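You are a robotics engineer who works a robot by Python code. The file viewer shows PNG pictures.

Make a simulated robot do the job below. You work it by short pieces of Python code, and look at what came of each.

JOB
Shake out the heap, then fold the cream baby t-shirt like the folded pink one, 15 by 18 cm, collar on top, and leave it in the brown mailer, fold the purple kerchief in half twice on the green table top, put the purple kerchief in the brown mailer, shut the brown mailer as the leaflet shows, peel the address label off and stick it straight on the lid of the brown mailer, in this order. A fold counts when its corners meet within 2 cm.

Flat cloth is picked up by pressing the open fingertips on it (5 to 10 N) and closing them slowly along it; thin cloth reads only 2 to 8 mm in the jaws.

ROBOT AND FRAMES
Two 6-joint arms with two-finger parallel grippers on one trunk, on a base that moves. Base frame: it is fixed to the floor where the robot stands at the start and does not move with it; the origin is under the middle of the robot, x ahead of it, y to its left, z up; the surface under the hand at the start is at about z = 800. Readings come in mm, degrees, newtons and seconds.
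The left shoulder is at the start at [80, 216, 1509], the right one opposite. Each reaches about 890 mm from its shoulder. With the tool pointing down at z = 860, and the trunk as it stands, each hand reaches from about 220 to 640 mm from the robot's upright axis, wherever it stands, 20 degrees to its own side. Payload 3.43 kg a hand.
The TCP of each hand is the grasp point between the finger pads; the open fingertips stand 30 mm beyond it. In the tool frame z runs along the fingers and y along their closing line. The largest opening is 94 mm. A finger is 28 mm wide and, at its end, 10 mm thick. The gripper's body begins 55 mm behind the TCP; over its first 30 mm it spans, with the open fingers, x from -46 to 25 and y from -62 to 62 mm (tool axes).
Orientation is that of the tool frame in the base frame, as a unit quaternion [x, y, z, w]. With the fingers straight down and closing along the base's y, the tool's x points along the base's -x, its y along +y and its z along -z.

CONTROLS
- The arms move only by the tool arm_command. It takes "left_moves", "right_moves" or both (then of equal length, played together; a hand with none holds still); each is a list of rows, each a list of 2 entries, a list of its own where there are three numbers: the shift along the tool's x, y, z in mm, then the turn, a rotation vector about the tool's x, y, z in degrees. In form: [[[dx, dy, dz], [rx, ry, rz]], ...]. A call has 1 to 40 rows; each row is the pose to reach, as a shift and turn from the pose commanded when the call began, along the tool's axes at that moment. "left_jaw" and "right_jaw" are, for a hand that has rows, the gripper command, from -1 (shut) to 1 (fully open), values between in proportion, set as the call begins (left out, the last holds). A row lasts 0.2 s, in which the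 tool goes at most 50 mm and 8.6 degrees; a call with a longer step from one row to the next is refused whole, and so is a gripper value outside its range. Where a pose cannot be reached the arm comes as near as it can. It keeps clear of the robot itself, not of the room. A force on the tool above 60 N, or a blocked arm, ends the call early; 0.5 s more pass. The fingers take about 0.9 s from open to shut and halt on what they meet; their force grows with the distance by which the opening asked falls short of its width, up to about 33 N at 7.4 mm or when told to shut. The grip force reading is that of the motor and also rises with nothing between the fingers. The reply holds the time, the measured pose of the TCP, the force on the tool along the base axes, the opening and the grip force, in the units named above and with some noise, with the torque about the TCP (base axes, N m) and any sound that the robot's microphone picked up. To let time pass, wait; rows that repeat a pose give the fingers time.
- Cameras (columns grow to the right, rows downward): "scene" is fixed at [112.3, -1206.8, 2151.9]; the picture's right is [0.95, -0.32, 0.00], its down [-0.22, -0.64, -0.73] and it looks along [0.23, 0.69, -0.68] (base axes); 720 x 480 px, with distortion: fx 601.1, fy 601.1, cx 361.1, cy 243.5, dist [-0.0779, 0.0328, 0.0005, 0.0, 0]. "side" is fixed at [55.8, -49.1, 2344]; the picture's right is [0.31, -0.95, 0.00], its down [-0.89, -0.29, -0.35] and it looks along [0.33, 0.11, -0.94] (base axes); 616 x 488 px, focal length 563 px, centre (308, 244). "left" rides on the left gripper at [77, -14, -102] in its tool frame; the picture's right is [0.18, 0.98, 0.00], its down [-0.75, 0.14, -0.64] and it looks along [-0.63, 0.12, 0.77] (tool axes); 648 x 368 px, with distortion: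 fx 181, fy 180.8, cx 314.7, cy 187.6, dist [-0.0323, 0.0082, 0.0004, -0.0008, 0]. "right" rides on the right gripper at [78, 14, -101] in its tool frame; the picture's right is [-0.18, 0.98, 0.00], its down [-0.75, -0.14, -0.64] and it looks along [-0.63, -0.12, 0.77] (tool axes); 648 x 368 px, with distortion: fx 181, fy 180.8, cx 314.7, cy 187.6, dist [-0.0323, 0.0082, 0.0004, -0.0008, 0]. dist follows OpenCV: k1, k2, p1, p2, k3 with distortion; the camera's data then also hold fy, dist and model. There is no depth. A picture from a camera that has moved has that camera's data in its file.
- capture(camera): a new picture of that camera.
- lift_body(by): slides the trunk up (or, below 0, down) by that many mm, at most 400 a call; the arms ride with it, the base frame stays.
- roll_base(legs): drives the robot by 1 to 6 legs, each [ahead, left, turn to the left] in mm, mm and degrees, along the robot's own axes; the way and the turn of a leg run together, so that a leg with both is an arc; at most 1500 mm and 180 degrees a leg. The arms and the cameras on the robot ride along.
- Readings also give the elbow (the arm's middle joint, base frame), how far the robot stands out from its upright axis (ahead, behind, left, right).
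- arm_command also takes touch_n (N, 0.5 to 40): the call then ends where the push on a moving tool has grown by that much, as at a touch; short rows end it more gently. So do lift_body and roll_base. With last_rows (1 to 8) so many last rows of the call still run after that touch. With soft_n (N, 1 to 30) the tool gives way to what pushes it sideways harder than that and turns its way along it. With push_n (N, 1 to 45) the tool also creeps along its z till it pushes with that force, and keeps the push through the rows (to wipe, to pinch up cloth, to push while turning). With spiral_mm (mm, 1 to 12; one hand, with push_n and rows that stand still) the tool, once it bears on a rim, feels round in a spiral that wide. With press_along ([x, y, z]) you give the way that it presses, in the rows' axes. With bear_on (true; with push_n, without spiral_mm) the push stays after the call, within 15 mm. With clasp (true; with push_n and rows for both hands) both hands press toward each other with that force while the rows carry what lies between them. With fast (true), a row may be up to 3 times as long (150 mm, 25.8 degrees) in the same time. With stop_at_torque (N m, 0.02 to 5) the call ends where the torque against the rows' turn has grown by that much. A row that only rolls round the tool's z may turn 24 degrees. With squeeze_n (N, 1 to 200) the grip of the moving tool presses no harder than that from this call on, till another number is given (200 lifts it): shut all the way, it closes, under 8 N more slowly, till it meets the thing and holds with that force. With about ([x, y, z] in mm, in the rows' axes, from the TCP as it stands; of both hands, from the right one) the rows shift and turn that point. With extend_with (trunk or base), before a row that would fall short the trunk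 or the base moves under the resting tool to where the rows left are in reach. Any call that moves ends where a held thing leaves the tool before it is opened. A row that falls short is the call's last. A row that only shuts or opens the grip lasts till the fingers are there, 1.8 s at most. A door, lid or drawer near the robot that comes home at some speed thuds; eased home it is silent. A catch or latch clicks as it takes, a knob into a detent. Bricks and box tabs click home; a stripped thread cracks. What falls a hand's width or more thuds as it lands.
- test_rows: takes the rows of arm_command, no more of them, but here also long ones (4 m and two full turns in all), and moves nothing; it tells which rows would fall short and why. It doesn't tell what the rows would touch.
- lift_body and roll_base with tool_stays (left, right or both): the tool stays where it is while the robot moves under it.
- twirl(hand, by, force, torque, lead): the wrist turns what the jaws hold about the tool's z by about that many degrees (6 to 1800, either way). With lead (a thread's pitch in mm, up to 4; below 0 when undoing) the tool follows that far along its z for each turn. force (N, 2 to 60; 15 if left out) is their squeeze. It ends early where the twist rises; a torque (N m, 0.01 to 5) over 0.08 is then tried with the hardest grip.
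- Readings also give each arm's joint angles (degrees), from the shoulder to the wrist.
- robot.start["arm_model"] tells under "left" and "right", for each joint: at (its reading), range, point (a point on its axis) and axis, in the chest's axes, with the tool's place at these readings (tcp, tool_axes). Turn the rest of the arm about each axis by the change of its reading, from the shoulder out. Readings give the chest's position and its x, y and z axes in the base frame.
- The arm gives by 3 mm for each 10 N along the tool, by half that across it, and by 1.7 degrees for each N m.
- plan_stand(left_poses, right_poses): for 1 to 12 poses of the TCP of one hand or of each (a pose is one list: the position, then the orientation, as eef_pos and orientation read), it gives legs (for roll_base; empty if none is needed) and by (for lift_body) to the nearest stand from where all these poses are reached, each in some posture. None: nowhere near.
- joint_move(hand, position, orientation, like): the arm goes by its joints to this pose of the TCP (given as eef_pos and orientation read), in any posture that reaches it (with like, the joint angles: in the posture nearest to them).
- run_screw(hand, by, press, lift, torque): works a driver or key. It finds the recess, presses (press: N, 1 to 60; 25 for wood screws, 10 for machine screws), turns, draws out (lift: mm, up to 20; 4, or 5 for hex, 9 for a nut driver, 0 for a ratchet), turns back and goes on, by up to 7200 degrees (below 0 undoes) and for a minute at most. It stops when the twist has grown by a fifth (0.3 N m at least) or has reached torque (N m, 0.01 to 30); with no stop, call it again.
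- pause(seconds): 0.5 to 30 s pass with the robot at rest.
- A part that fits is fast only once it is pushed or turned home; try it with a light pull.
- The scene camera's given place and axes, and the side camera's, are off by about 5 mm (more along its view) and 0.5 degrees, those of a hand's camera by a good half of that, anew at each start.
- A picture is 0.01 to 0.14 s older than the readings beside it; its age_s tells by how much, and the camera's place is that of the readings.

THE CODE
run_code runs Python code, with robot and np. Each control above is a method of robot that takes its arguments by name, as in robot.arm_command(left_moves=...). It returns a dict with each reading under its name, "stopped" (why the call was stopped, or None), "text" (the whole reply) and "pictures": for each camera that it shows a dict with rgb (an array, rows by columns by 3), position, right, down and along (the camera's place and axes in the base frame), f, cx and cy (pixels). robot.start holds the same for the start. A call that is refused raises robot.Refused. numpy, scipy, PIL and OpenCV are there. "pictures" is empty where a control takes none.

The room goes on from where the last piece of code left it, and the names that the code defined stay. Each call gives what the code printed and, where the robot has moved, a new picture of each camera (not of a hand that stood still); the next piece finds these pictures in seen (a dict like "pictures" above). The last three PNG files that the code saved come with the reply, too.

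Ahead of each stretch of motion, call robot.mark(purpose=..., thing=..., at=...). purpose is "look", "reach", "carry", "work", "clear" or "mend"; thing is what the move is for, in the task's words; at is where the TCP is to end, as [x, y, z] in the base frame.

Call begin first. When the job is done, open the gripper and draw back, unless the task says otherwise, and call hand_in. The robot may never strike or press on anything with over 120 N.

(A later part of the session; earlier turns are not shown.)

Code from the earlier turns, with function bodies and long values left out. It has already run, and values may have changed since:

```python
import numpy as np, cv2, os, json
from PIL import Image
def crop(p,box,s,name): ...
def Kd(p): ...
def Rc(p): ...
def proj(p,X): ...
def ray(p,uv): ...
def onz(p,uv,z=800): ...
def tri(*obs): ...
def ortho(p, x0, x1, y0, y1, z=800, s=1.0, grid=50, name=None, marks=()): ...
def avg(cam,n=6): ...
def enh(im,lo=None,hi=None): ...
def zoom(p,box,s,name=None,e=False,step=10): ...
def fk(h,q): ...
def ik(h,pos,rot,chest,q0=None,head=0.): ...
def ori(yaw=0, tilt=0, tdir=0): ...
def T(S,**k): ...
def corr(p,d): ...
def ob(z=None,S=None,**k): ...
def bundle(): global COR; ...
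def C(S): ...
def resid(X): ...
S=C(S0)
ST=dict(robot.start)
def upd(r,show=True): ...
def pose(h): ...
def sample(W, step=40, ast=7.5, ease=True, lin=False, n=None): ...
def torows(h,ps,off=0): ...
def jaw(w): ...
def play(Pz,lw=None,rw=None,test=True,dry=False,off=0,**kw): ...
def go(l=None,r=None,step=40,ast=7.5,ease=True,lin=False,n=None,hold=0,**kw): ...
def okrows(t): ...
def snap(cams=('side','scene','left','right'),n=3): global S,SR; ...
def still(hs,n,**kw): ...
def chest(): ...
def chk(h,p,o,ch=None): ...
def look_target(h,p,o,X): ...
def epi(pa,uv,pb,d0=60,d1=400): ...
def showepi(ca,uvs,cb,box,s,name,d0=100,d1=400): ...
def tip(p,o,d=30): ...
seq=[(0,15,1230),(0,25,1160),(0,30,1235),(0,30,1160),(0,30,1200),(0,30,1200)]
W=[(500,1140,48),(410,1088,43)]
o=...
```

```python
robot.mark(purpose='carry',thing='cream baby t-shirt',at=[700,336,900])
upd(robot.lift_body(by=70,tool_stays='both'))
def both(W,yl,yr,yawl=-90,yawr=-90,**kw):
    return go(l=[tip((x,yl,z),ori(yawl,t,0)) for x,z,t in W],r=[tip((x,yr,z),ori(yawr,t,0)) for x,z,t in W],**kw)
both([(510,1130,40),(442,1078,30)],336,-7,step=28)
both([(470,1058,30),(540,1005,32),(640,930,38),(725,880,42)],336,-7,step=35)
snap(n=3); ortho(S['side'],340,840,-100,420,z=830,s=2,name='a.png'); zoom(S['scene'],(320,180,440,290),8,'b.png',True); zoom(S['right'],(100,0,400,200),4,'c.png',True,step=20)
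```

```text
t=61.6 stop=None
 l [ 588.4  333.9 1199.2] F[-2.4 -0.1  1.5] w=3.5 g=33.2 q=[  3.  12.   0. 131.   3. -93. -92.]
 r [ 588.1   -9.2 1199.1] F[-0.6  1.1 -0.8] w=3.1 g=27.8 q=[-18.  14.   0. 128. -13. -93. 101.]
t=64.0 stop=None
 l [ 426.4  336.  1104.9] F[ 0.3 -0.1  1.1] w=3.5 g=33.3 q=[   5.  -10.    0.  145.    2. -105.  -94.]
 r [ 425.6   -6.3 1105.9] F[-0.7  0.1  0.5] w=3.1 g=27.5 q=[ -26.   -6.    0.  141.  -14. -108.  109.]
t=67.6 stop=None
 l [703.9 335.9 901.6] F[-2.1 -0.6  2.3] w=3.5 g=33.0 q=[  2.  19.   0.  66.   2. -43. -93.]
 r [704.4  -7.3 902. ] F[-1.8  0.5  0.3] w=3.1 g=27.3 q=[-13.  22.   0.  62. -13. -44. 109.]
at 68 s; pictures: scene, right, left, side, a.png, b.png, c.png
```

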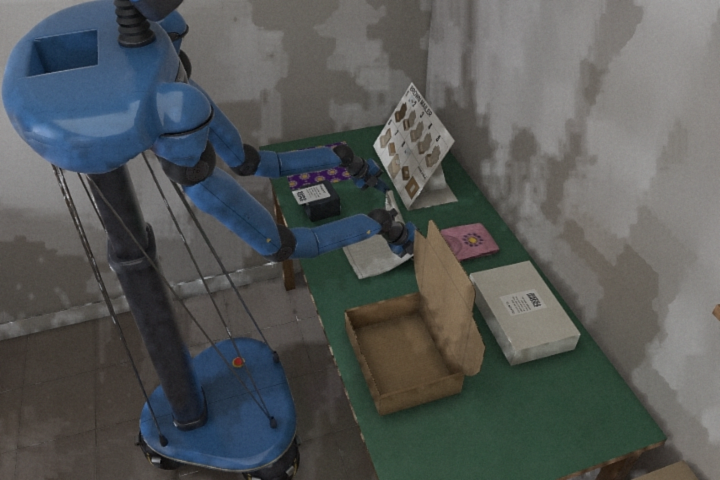

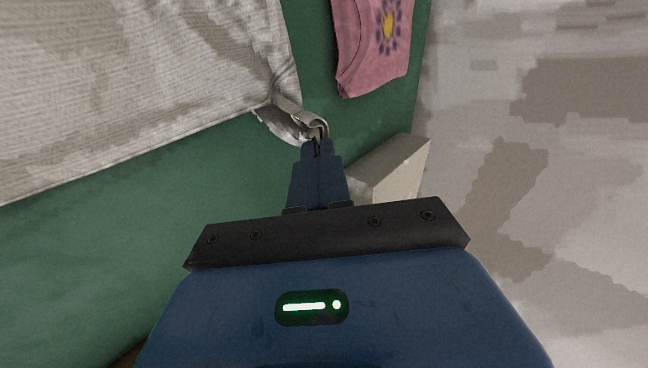

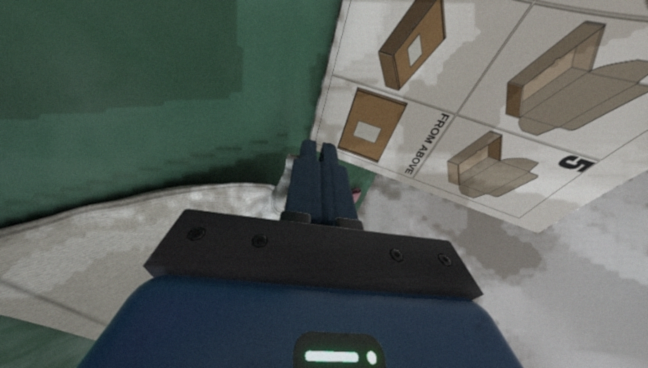

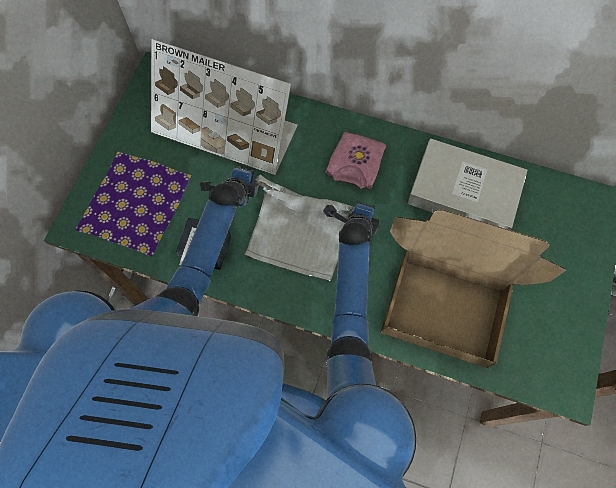

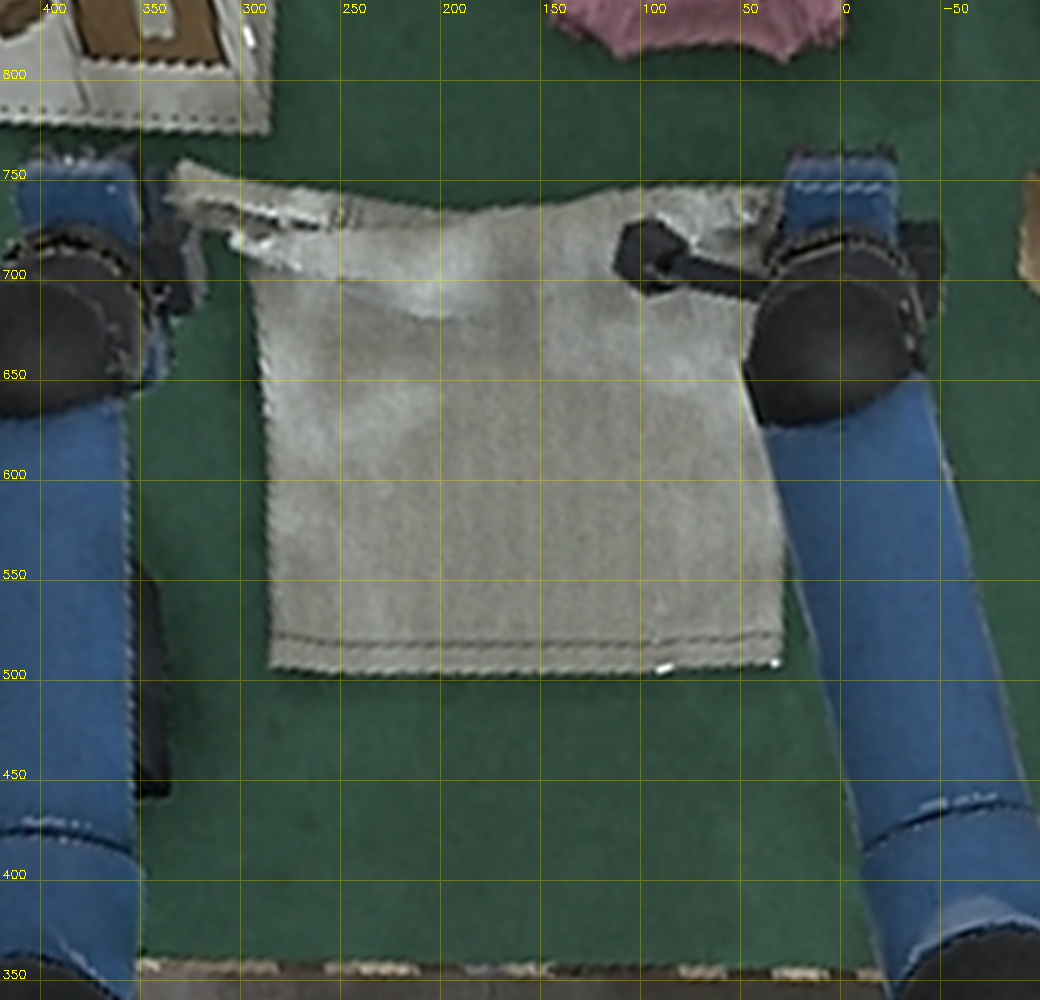

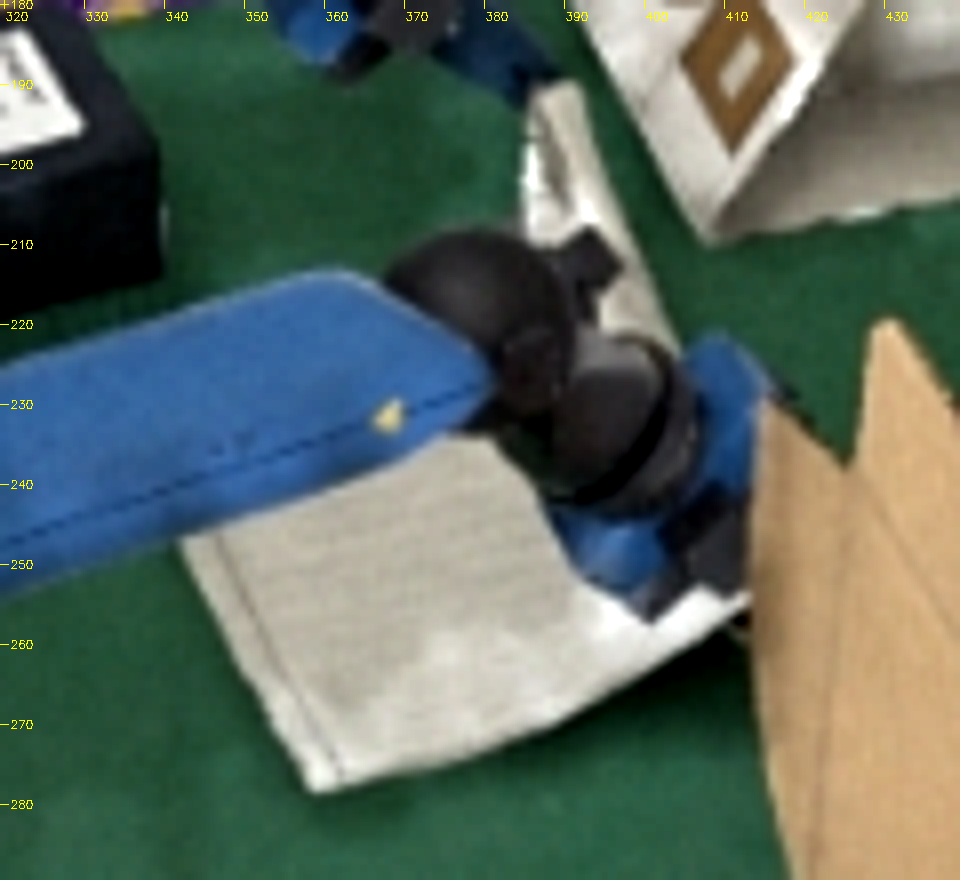

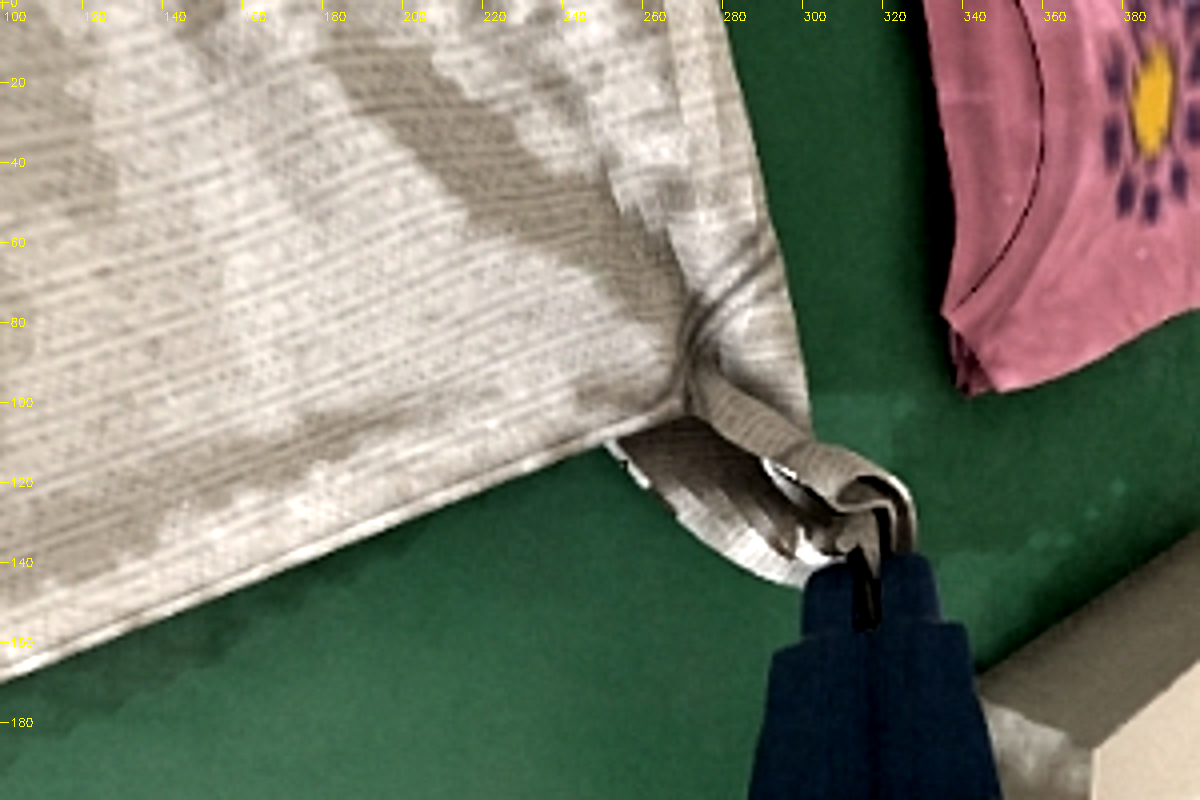

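```python
robot.mark(purpose='carry',thing='cream baby t-shirt',at=[705,332,860])
both([(724,838,40)],332,-3,step=25)
robot.mark(purpose='clear',thing='cream baby t-shirt',at=[705,332,860])
still(['left','right'],2,lw=40,rw=40)
robot.mark(purpose='reach',thing='hem corners of the cream baby t-shirt',at=[525,275,875])
go(l=[((670,325,915),ori(-90,33,0)),((590,295,925),ori(-90,15,0)),((526,275,880),ori(-90,0))],
   r=[((670,5,915),ori(-90,33,0)),((590,30,925),ori(-90,15,0)),((526,47,880),ori(-90,0))])
snap(n=3); ortho(S['side'],340,840,-100,420,z=803,s=2,name='a.png')
Image.fromarray(np.hstack([ortho(S['left'],460,620,210,360,z=803,s=4,grid=20),ortho(S['right'],460,620,-30,120,z=803,s=4,grid=20)])).save('b.png')
```

```text
t=69.1 stop=None
 l [705.2 331.9 860.7] F[-2.9 -0.5  2. ] w=3.5 g=33.4 q=[  2.  23.   0.  54.   2. -36. -93.]
 r [705.1  -2.9 860.5] F[-1.8  1.  -2.1] w=3.1 g=27.5 q=[-13.  25.   0.  49. -15. -36. 112.]
t=70.5 stop=None
 l [705.7 331.9 860.7] F[-2.1  1.6  2.8] w=40.2 g=0.1 q=[  2.  23.   0.  54.   2. -36. -93.]
 r [705.6  -2.9 860.7] F[-2.4  1.4 -1.4] w=39.9 g=0.0 q=[-13.  26.   0.  49. -14. -36. 112.]
t=72.7 stop=None
 l [525.7 275.5 880.2] F[-0.9 -1.6  2. ] w=40.2 g=0.1 q=[ -5.  11.   0.  82.   0. -94. -85.]
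 r [526.   47.6 878.7] F[-0.5 -0.6 -0.8] w=39.9 g=0.0 q=[-21.  16.   0.  75.  -0. -92. 111.]
at 73 s; pictures: scene, right, left, side, a.png, b.png
```

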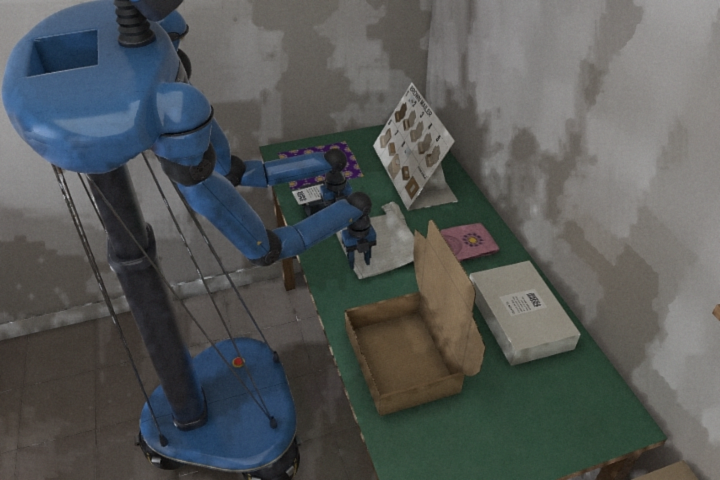

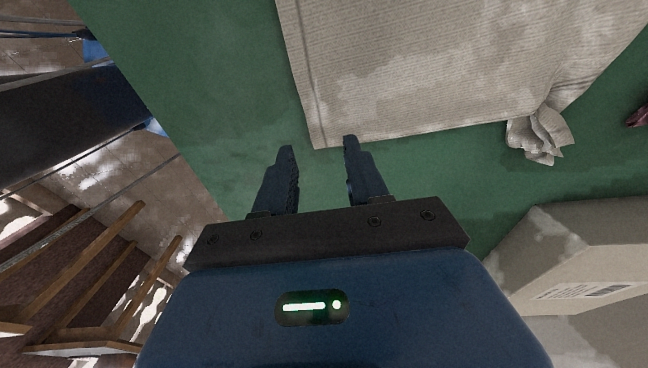

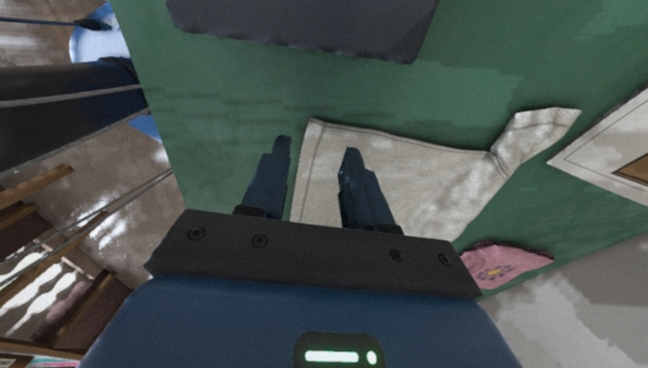

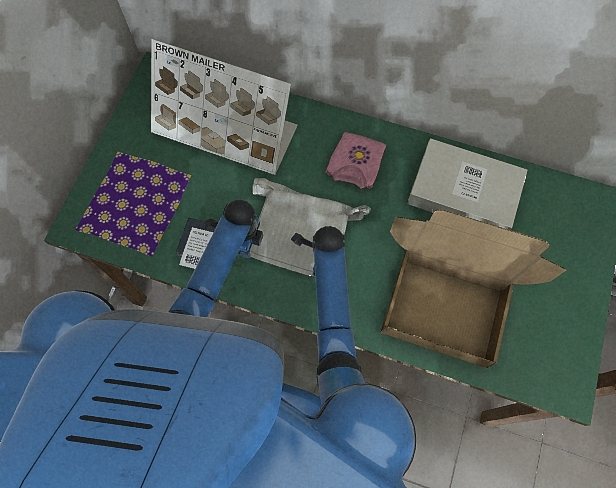

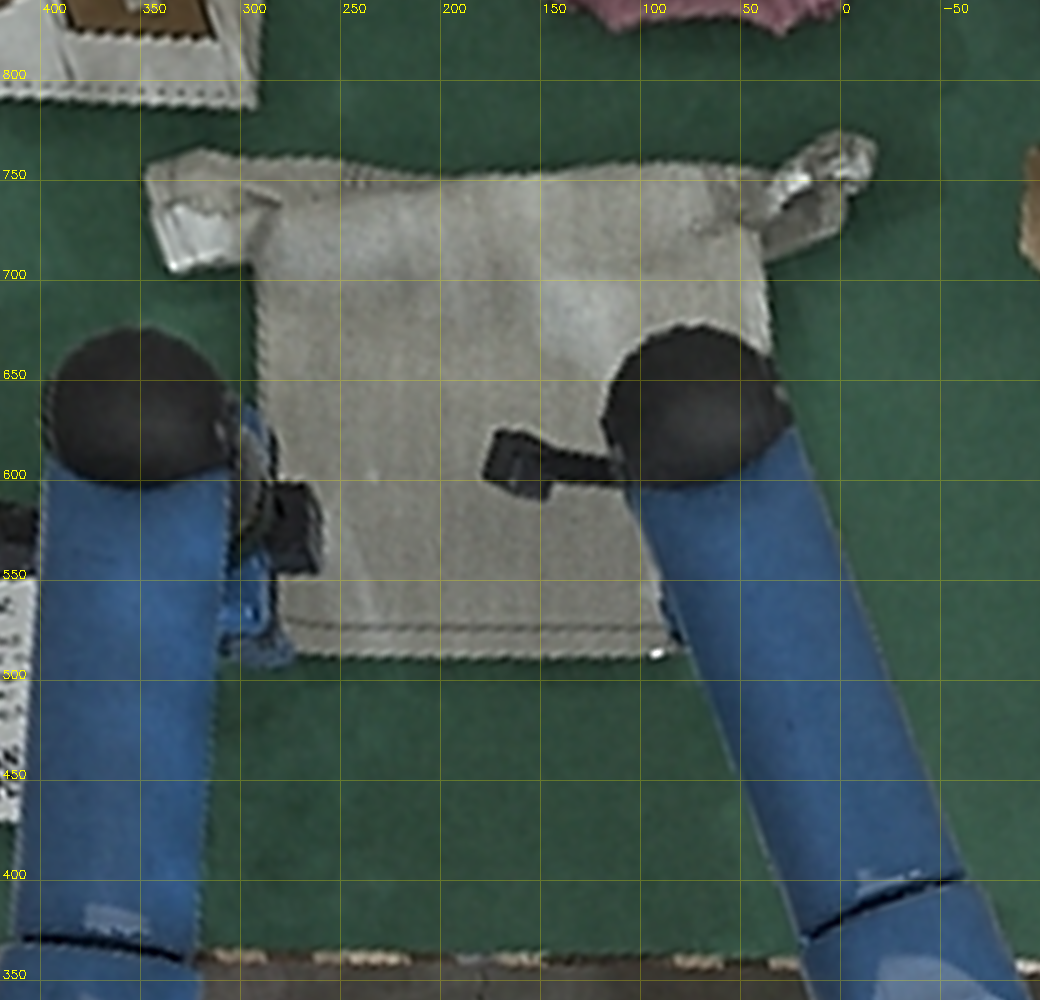

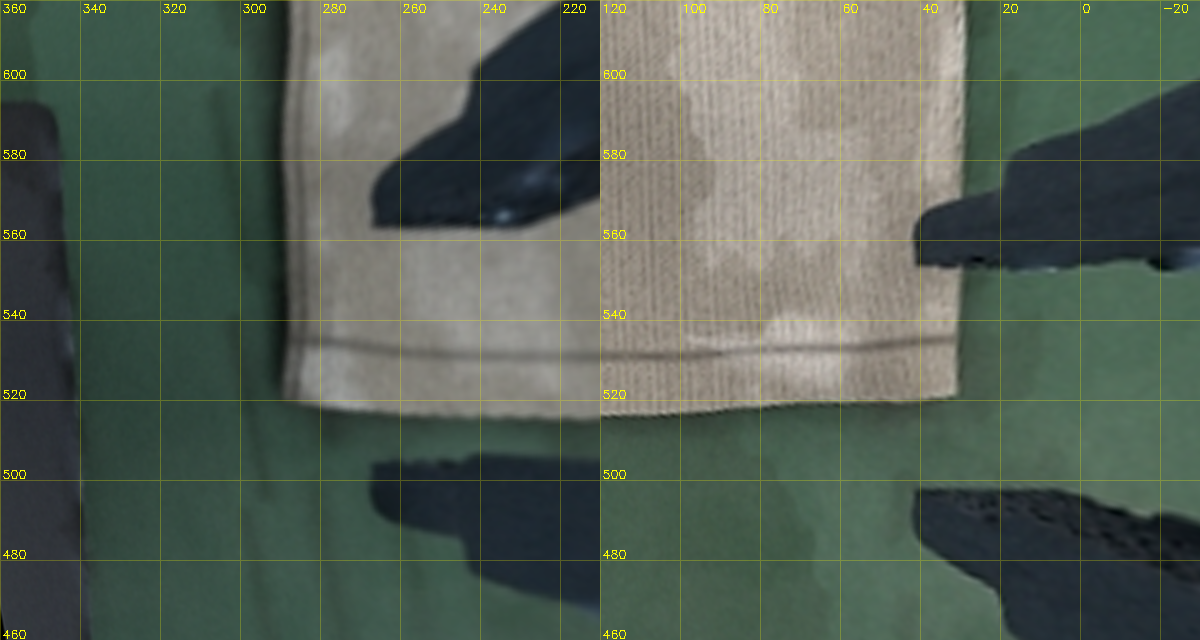

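```python
def pinch(hs,f=7,sq=25):
    still(hs,4,push_n=f)
    kw={('lw' if h=='left' else 'rw'):0 for h in hs}
    still(hs,1,push_n=f,squeeze_n=sq,**kw)
robot.mark(purpose='reach',thing='hem corners of the cream baby t-shirt',at=[533,274,833])
go(l=[(533,274,835)],r=[(533,46,835)],step=25)
robot.mark(purpose='work',thing='hem corners of the cream baby t-shirt',at=[533,274,833])
pinch(['left','right'])
assert min(ST['left_gripper_width'],ST['right_gripper_width'])>1.2
robot.mark(purpose='work',thing='cream baby t-shirt (lift by the hem)',at=[715,255,1225])
W=[(545,272,870,8),(620,265,1020,30),(735,250,1205,50)]
go(l=[tip((x,y,z),ori(-90,t,0)) for x,y,z,t in W],r=[tip((x,y-228,z),ori(-90,t,0)) for x,y,z,t in W],step=40)
snap(n=2); zoom(S['side'],(230,100,420,260),6,'a.png',True); zoom(S['scene'],(350,110,470,270),6,'b.png',True)
```

```text
t=73.8 stop=None
 l [532.8 273.6 834.7] F[ 0.5 -1.4 -0.9] w=40.2 g=0.0 q=[ -6.  14.   0.  71.   0. -85. -85.]
 r [533.1  45.5 834.9] F[-0.9 -0.6 -0.4] w=39.9 g=0.0 q=[-20.  19.   0.  64.  -0. -83. 111.]
t=74.7 stop=None
 l [532.8 273.5 832. ] F[-2.9  0.  10.1] w=40.2 g=0.1 q=[ -6.  14.   0.  70.   0. -84. -85.]
 r [532.8  45.6 832.1] F[-0.7 -1.1  7.7] w=39.9 g=0.2 q=[-20.  19.   0.  63.  -0. -82. 111.]
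t=76.8 stop=None
 l [533.3 273.6 832.3] F[-1.3 -1.   7.3] w=3.5 g=33.2 q=[ -6.  14.   0.  70.  -0. -84. -84.]
 r [533.1  46.4 832.3] F[0.  0.2 5.9] w=3.1 g=32.6 q=[-21.  19.   0.  63.  -1. -82. 111.]
t=79.7 stop=None
 l [ 713.7  249.9 1220.3] F[-2.6  0.3  3.9] w=3.1 g=32.6 q=[ -8.  30.   0. 106.  -6. -86. -85.]
 r [ 715.7   21.6 1219.3] F[-1.1  0.4 -1.2] w=3.1 g=32.8 q=[-17.  32.   0. 101. -13. -86. 102.]
at 84 s; pictures: scene, right, left, side, a.png, b.png
```

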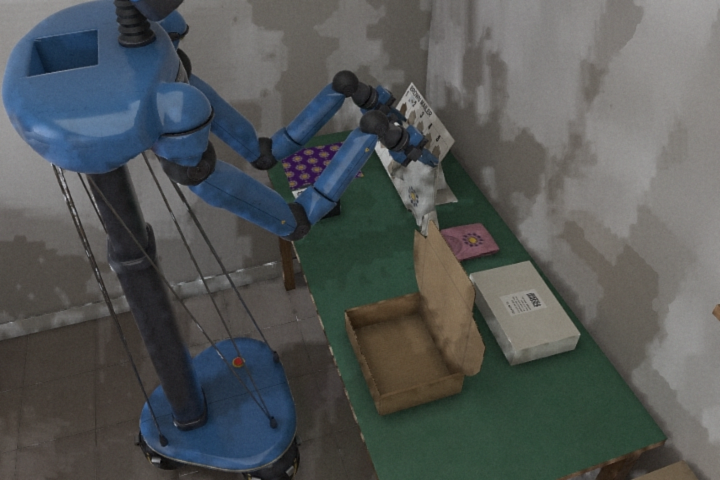

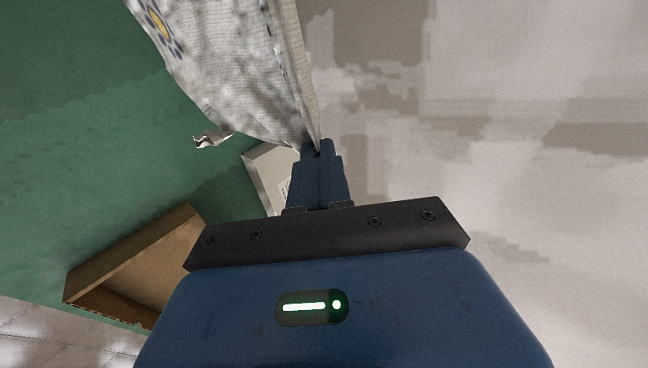

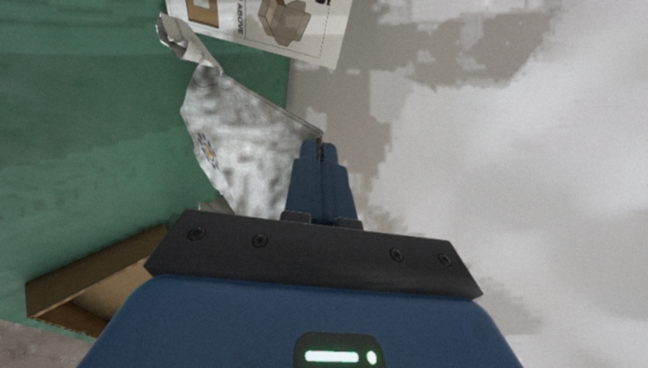

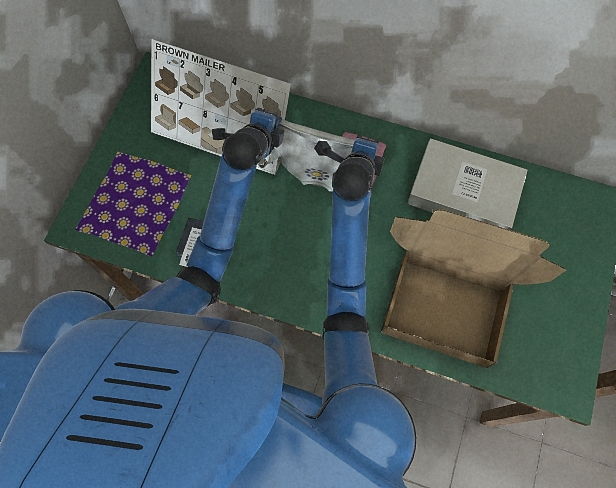

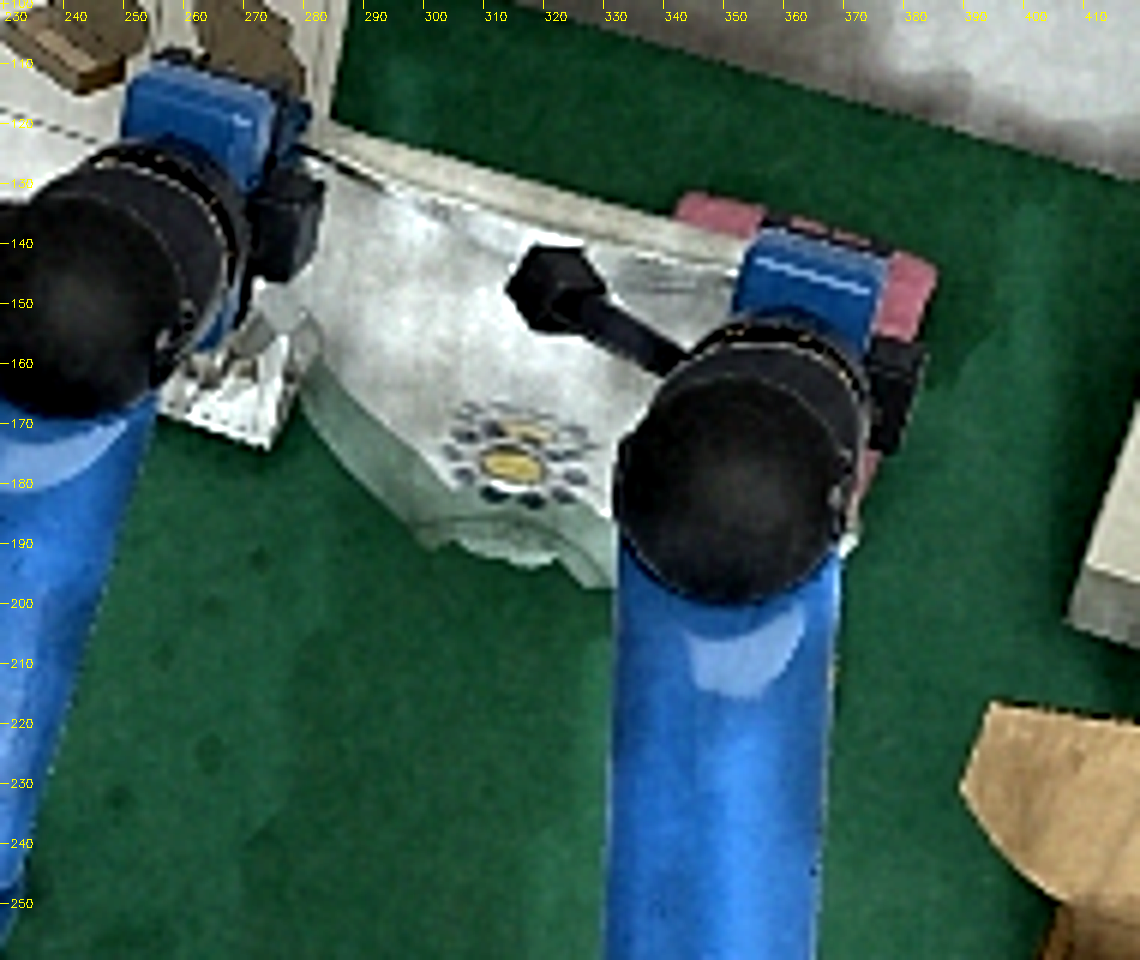

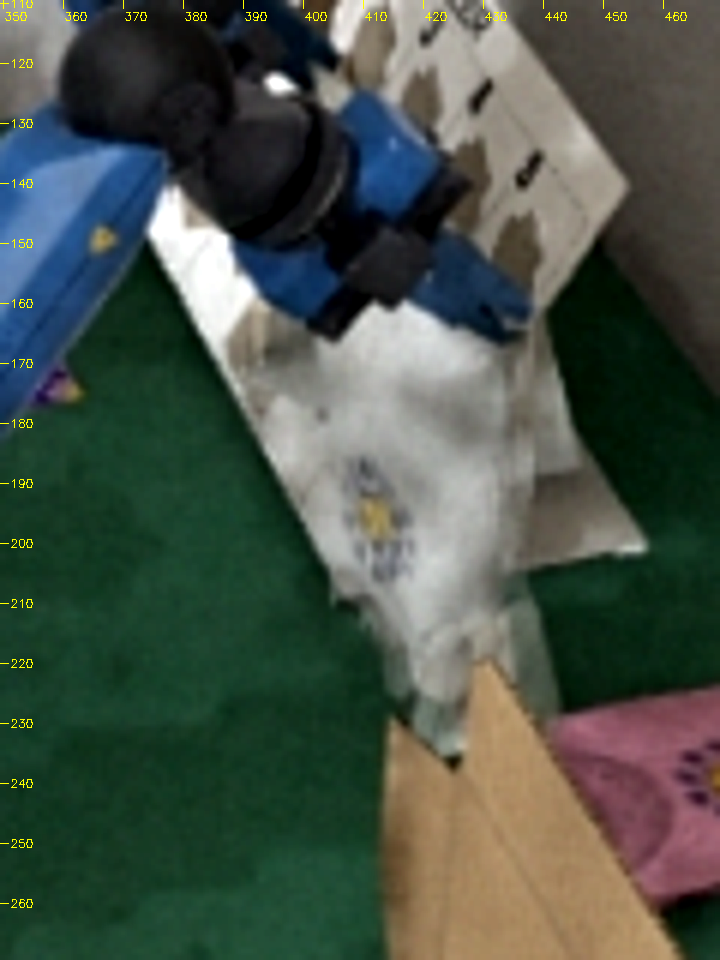

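```python
snap(n=3); zoom(S['side'],(240,110,390,220),7,'a.png',True); zoom(S['left'],(130,0,340,230),5,'b.png',True); zoom(S['right'],(110,0,340,170),5,'c.png',True)
```

```text
at 84 s; pictures: a.png, b.png, c.png
```

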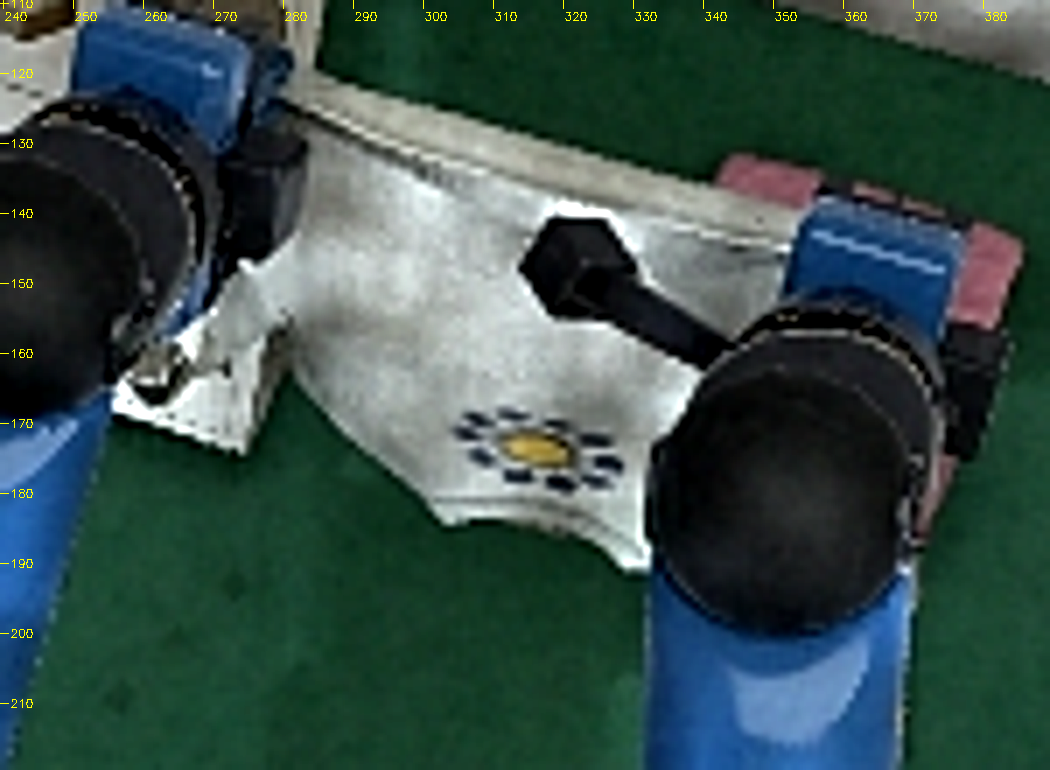

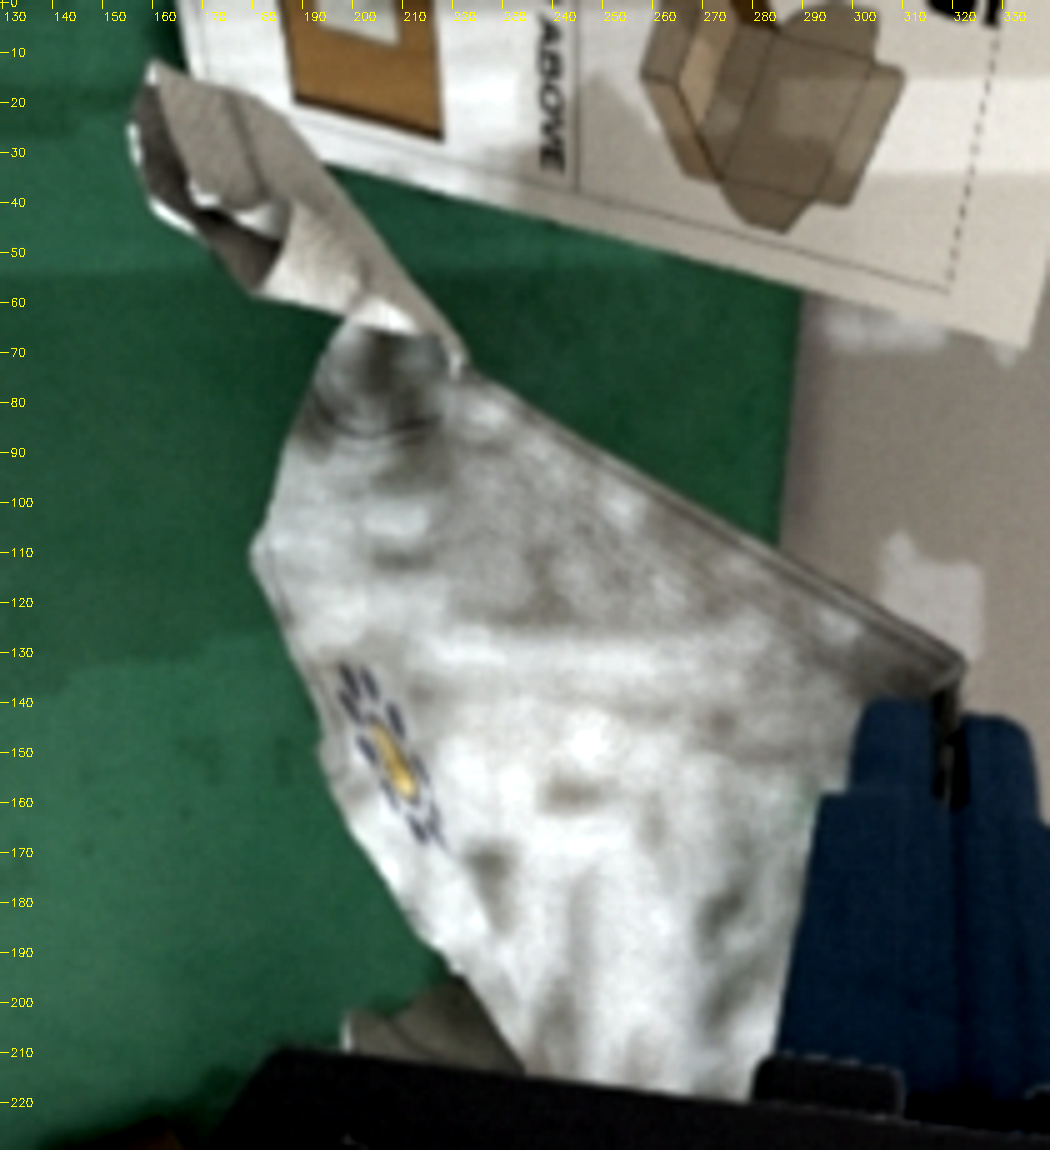

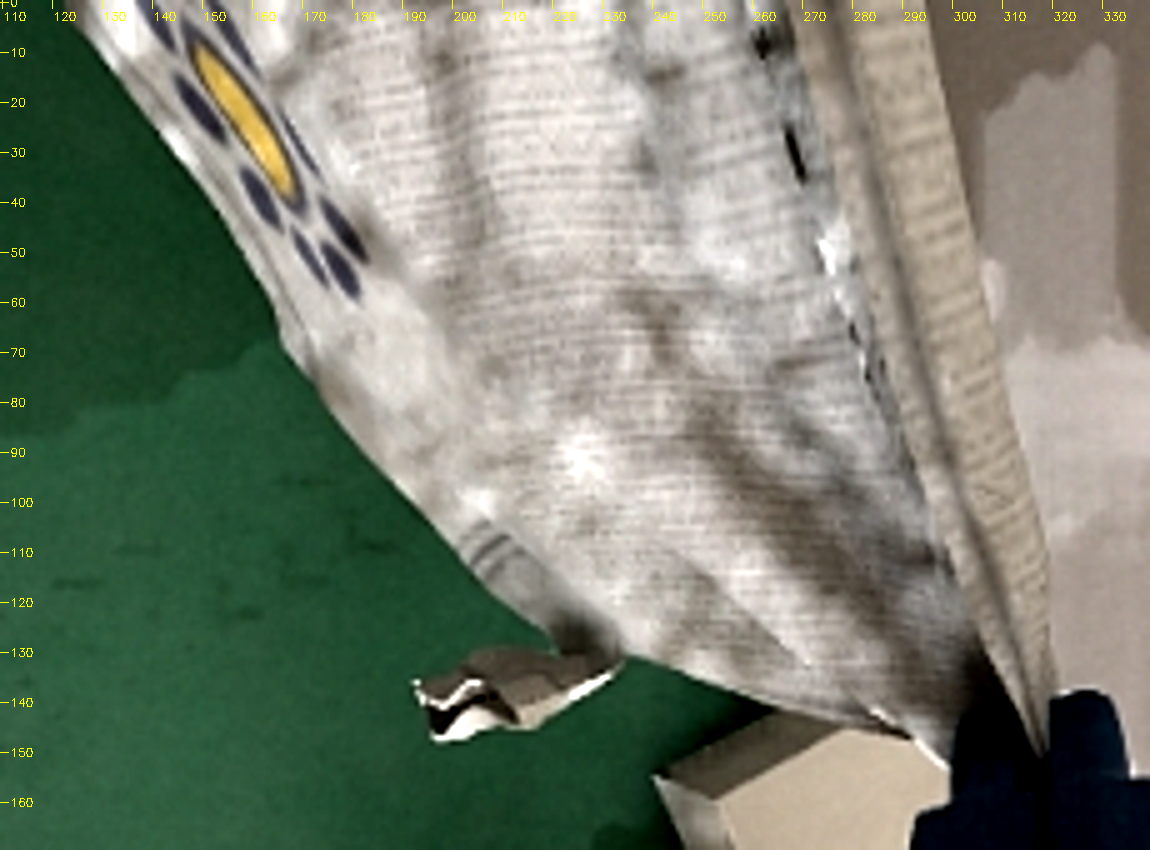

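```python
robot.mark(purpose='carry',thing='cream baby t-shirt (spread it on the table)',at=[385,250,845])
W=[(768,1180,50),(745,1125,49),(660,1040,44),(530,925,36),(435,850,28),(396,816,22)]
both(W,250,22,step=47)
snap(n=3); ortho(S['side'],340,840,-120,400,z=803,s=2,name='a.png'); zoom(S['scene'],(320,190,440,300),8,'b.png',True)
```

```text
t=86.9 stop=None
 l [383.1 251.1 843.8] F[-0.4 -0.6  0. ] w=3.1 g=33.1 q=[-18. -21.   0. 107.  -7. -64. -71.]
 r [384.6  20.2 842.9] F[ 0.2 -0.1  0. ] w=3.1 g=33.2 q=[-34. -16.   0. 103. -13. -68. 126.]
at 87 s; pictures: scene, right, left, side, a.png, b.png
```

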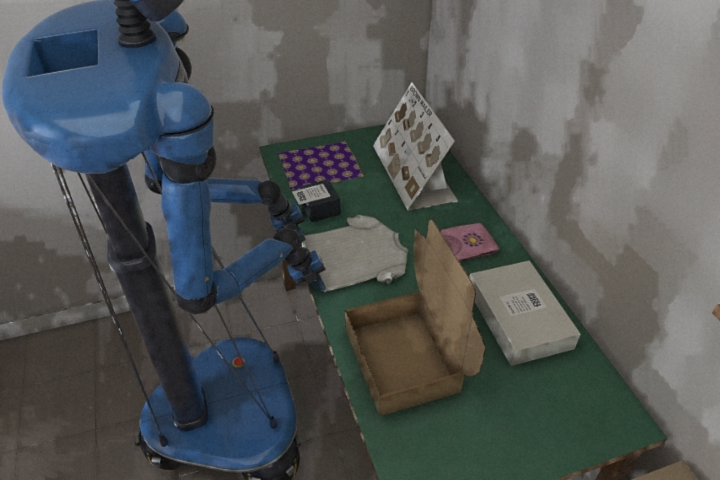

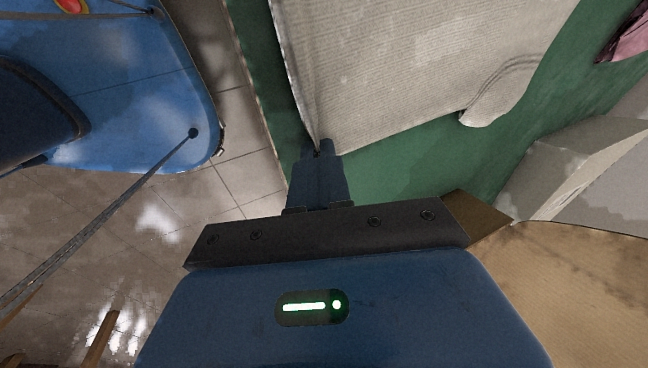

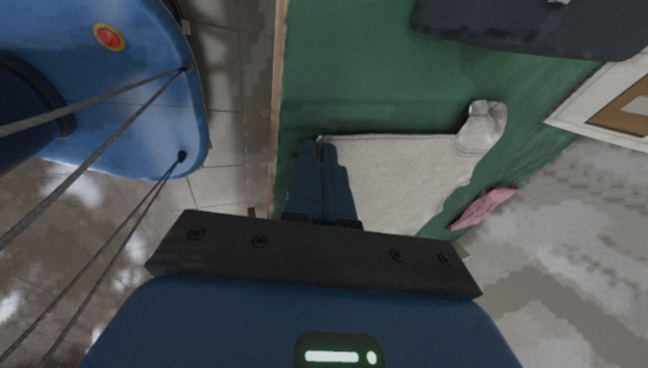

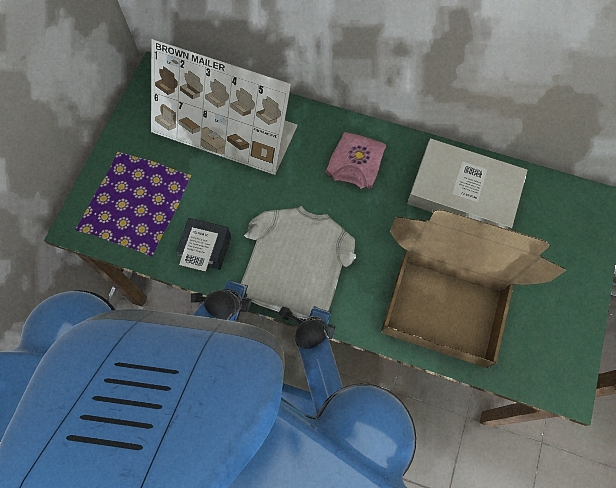

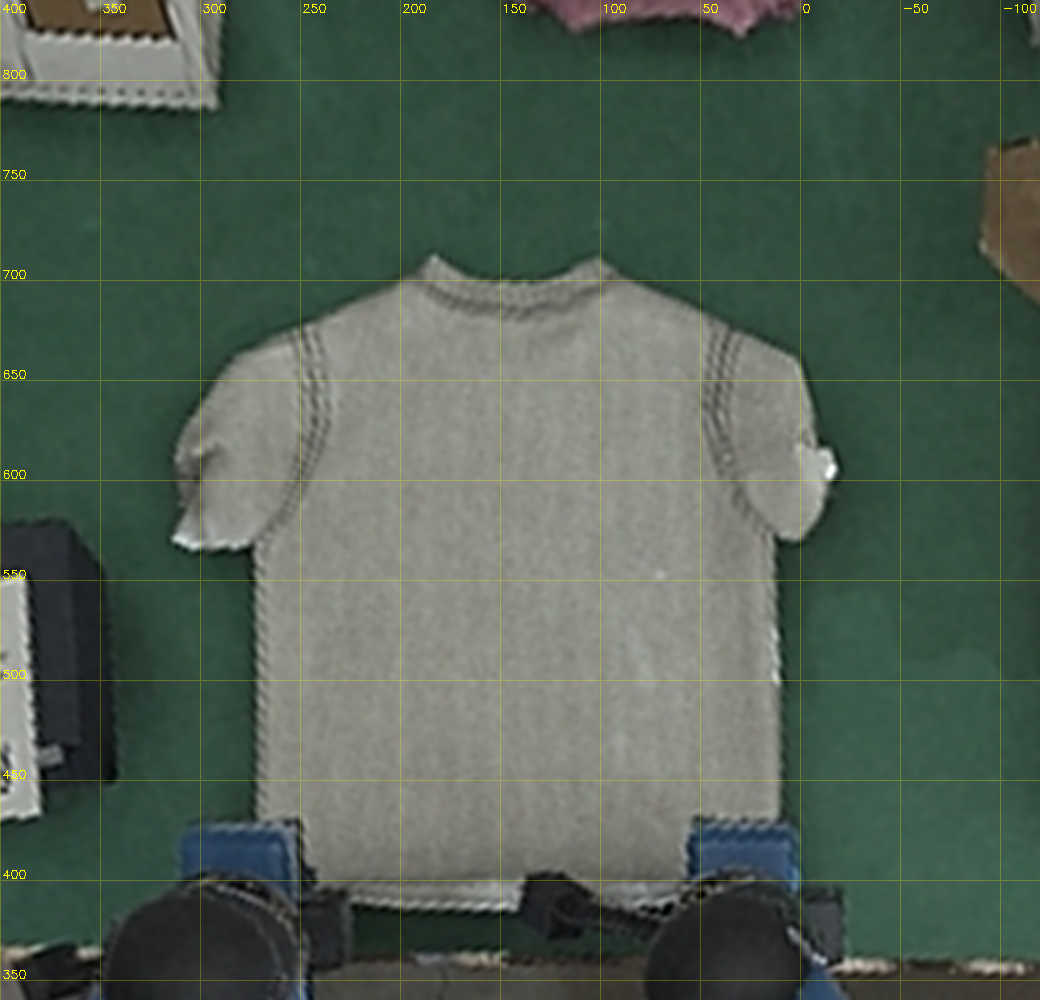

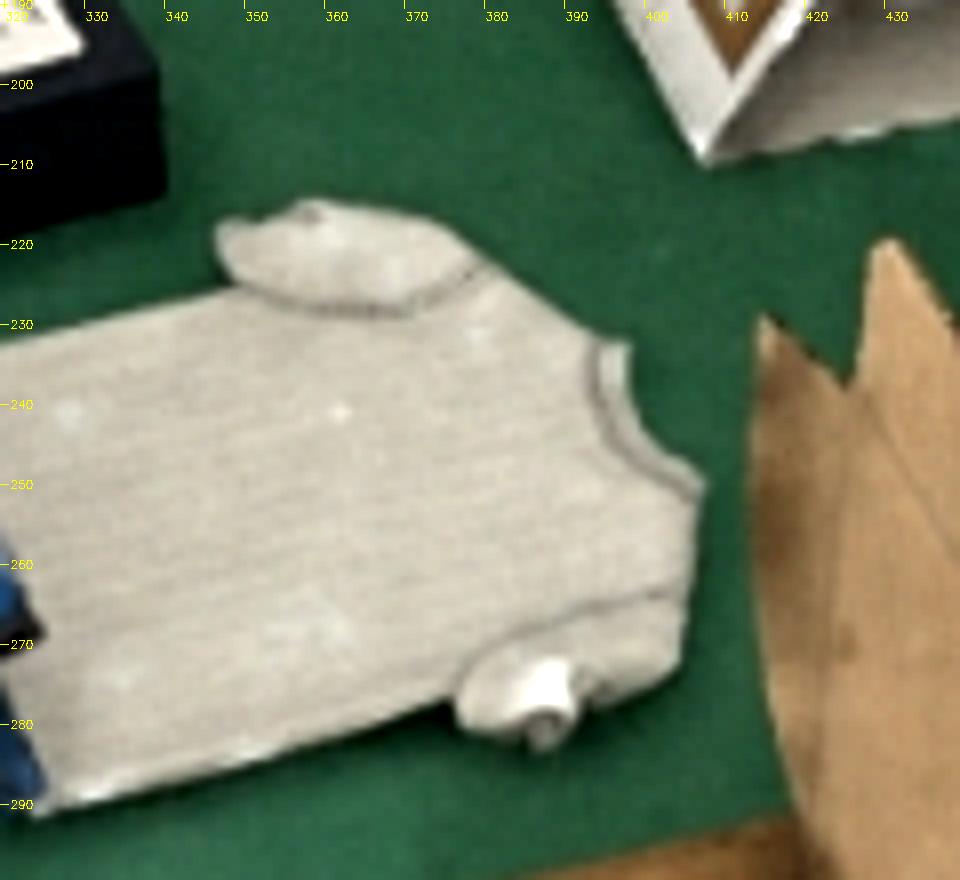

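```python
Image.fromarray(np.hstack([zoom(S['left'],(440,85,530,175),7,None,True),zoom(S['right'],(445,45,535,135),7,None,True)])).save('a.png')
Image.fromarray(np.hstack([zoom(S['side'],(238,200,288,250),12,None,True),zoom(S['side'],(322,222,372,272),12,None,True)])).save('b.png')
Image.fromarray(np.hstack([zoom(S['scene'],(340,205,390,240),12,None,True),zoom(S['scene'],(365,255,415,290),12,None,True)])).save('c.png')
```

```text
at 87 s; pictures: a.png, b.png, c.png
```

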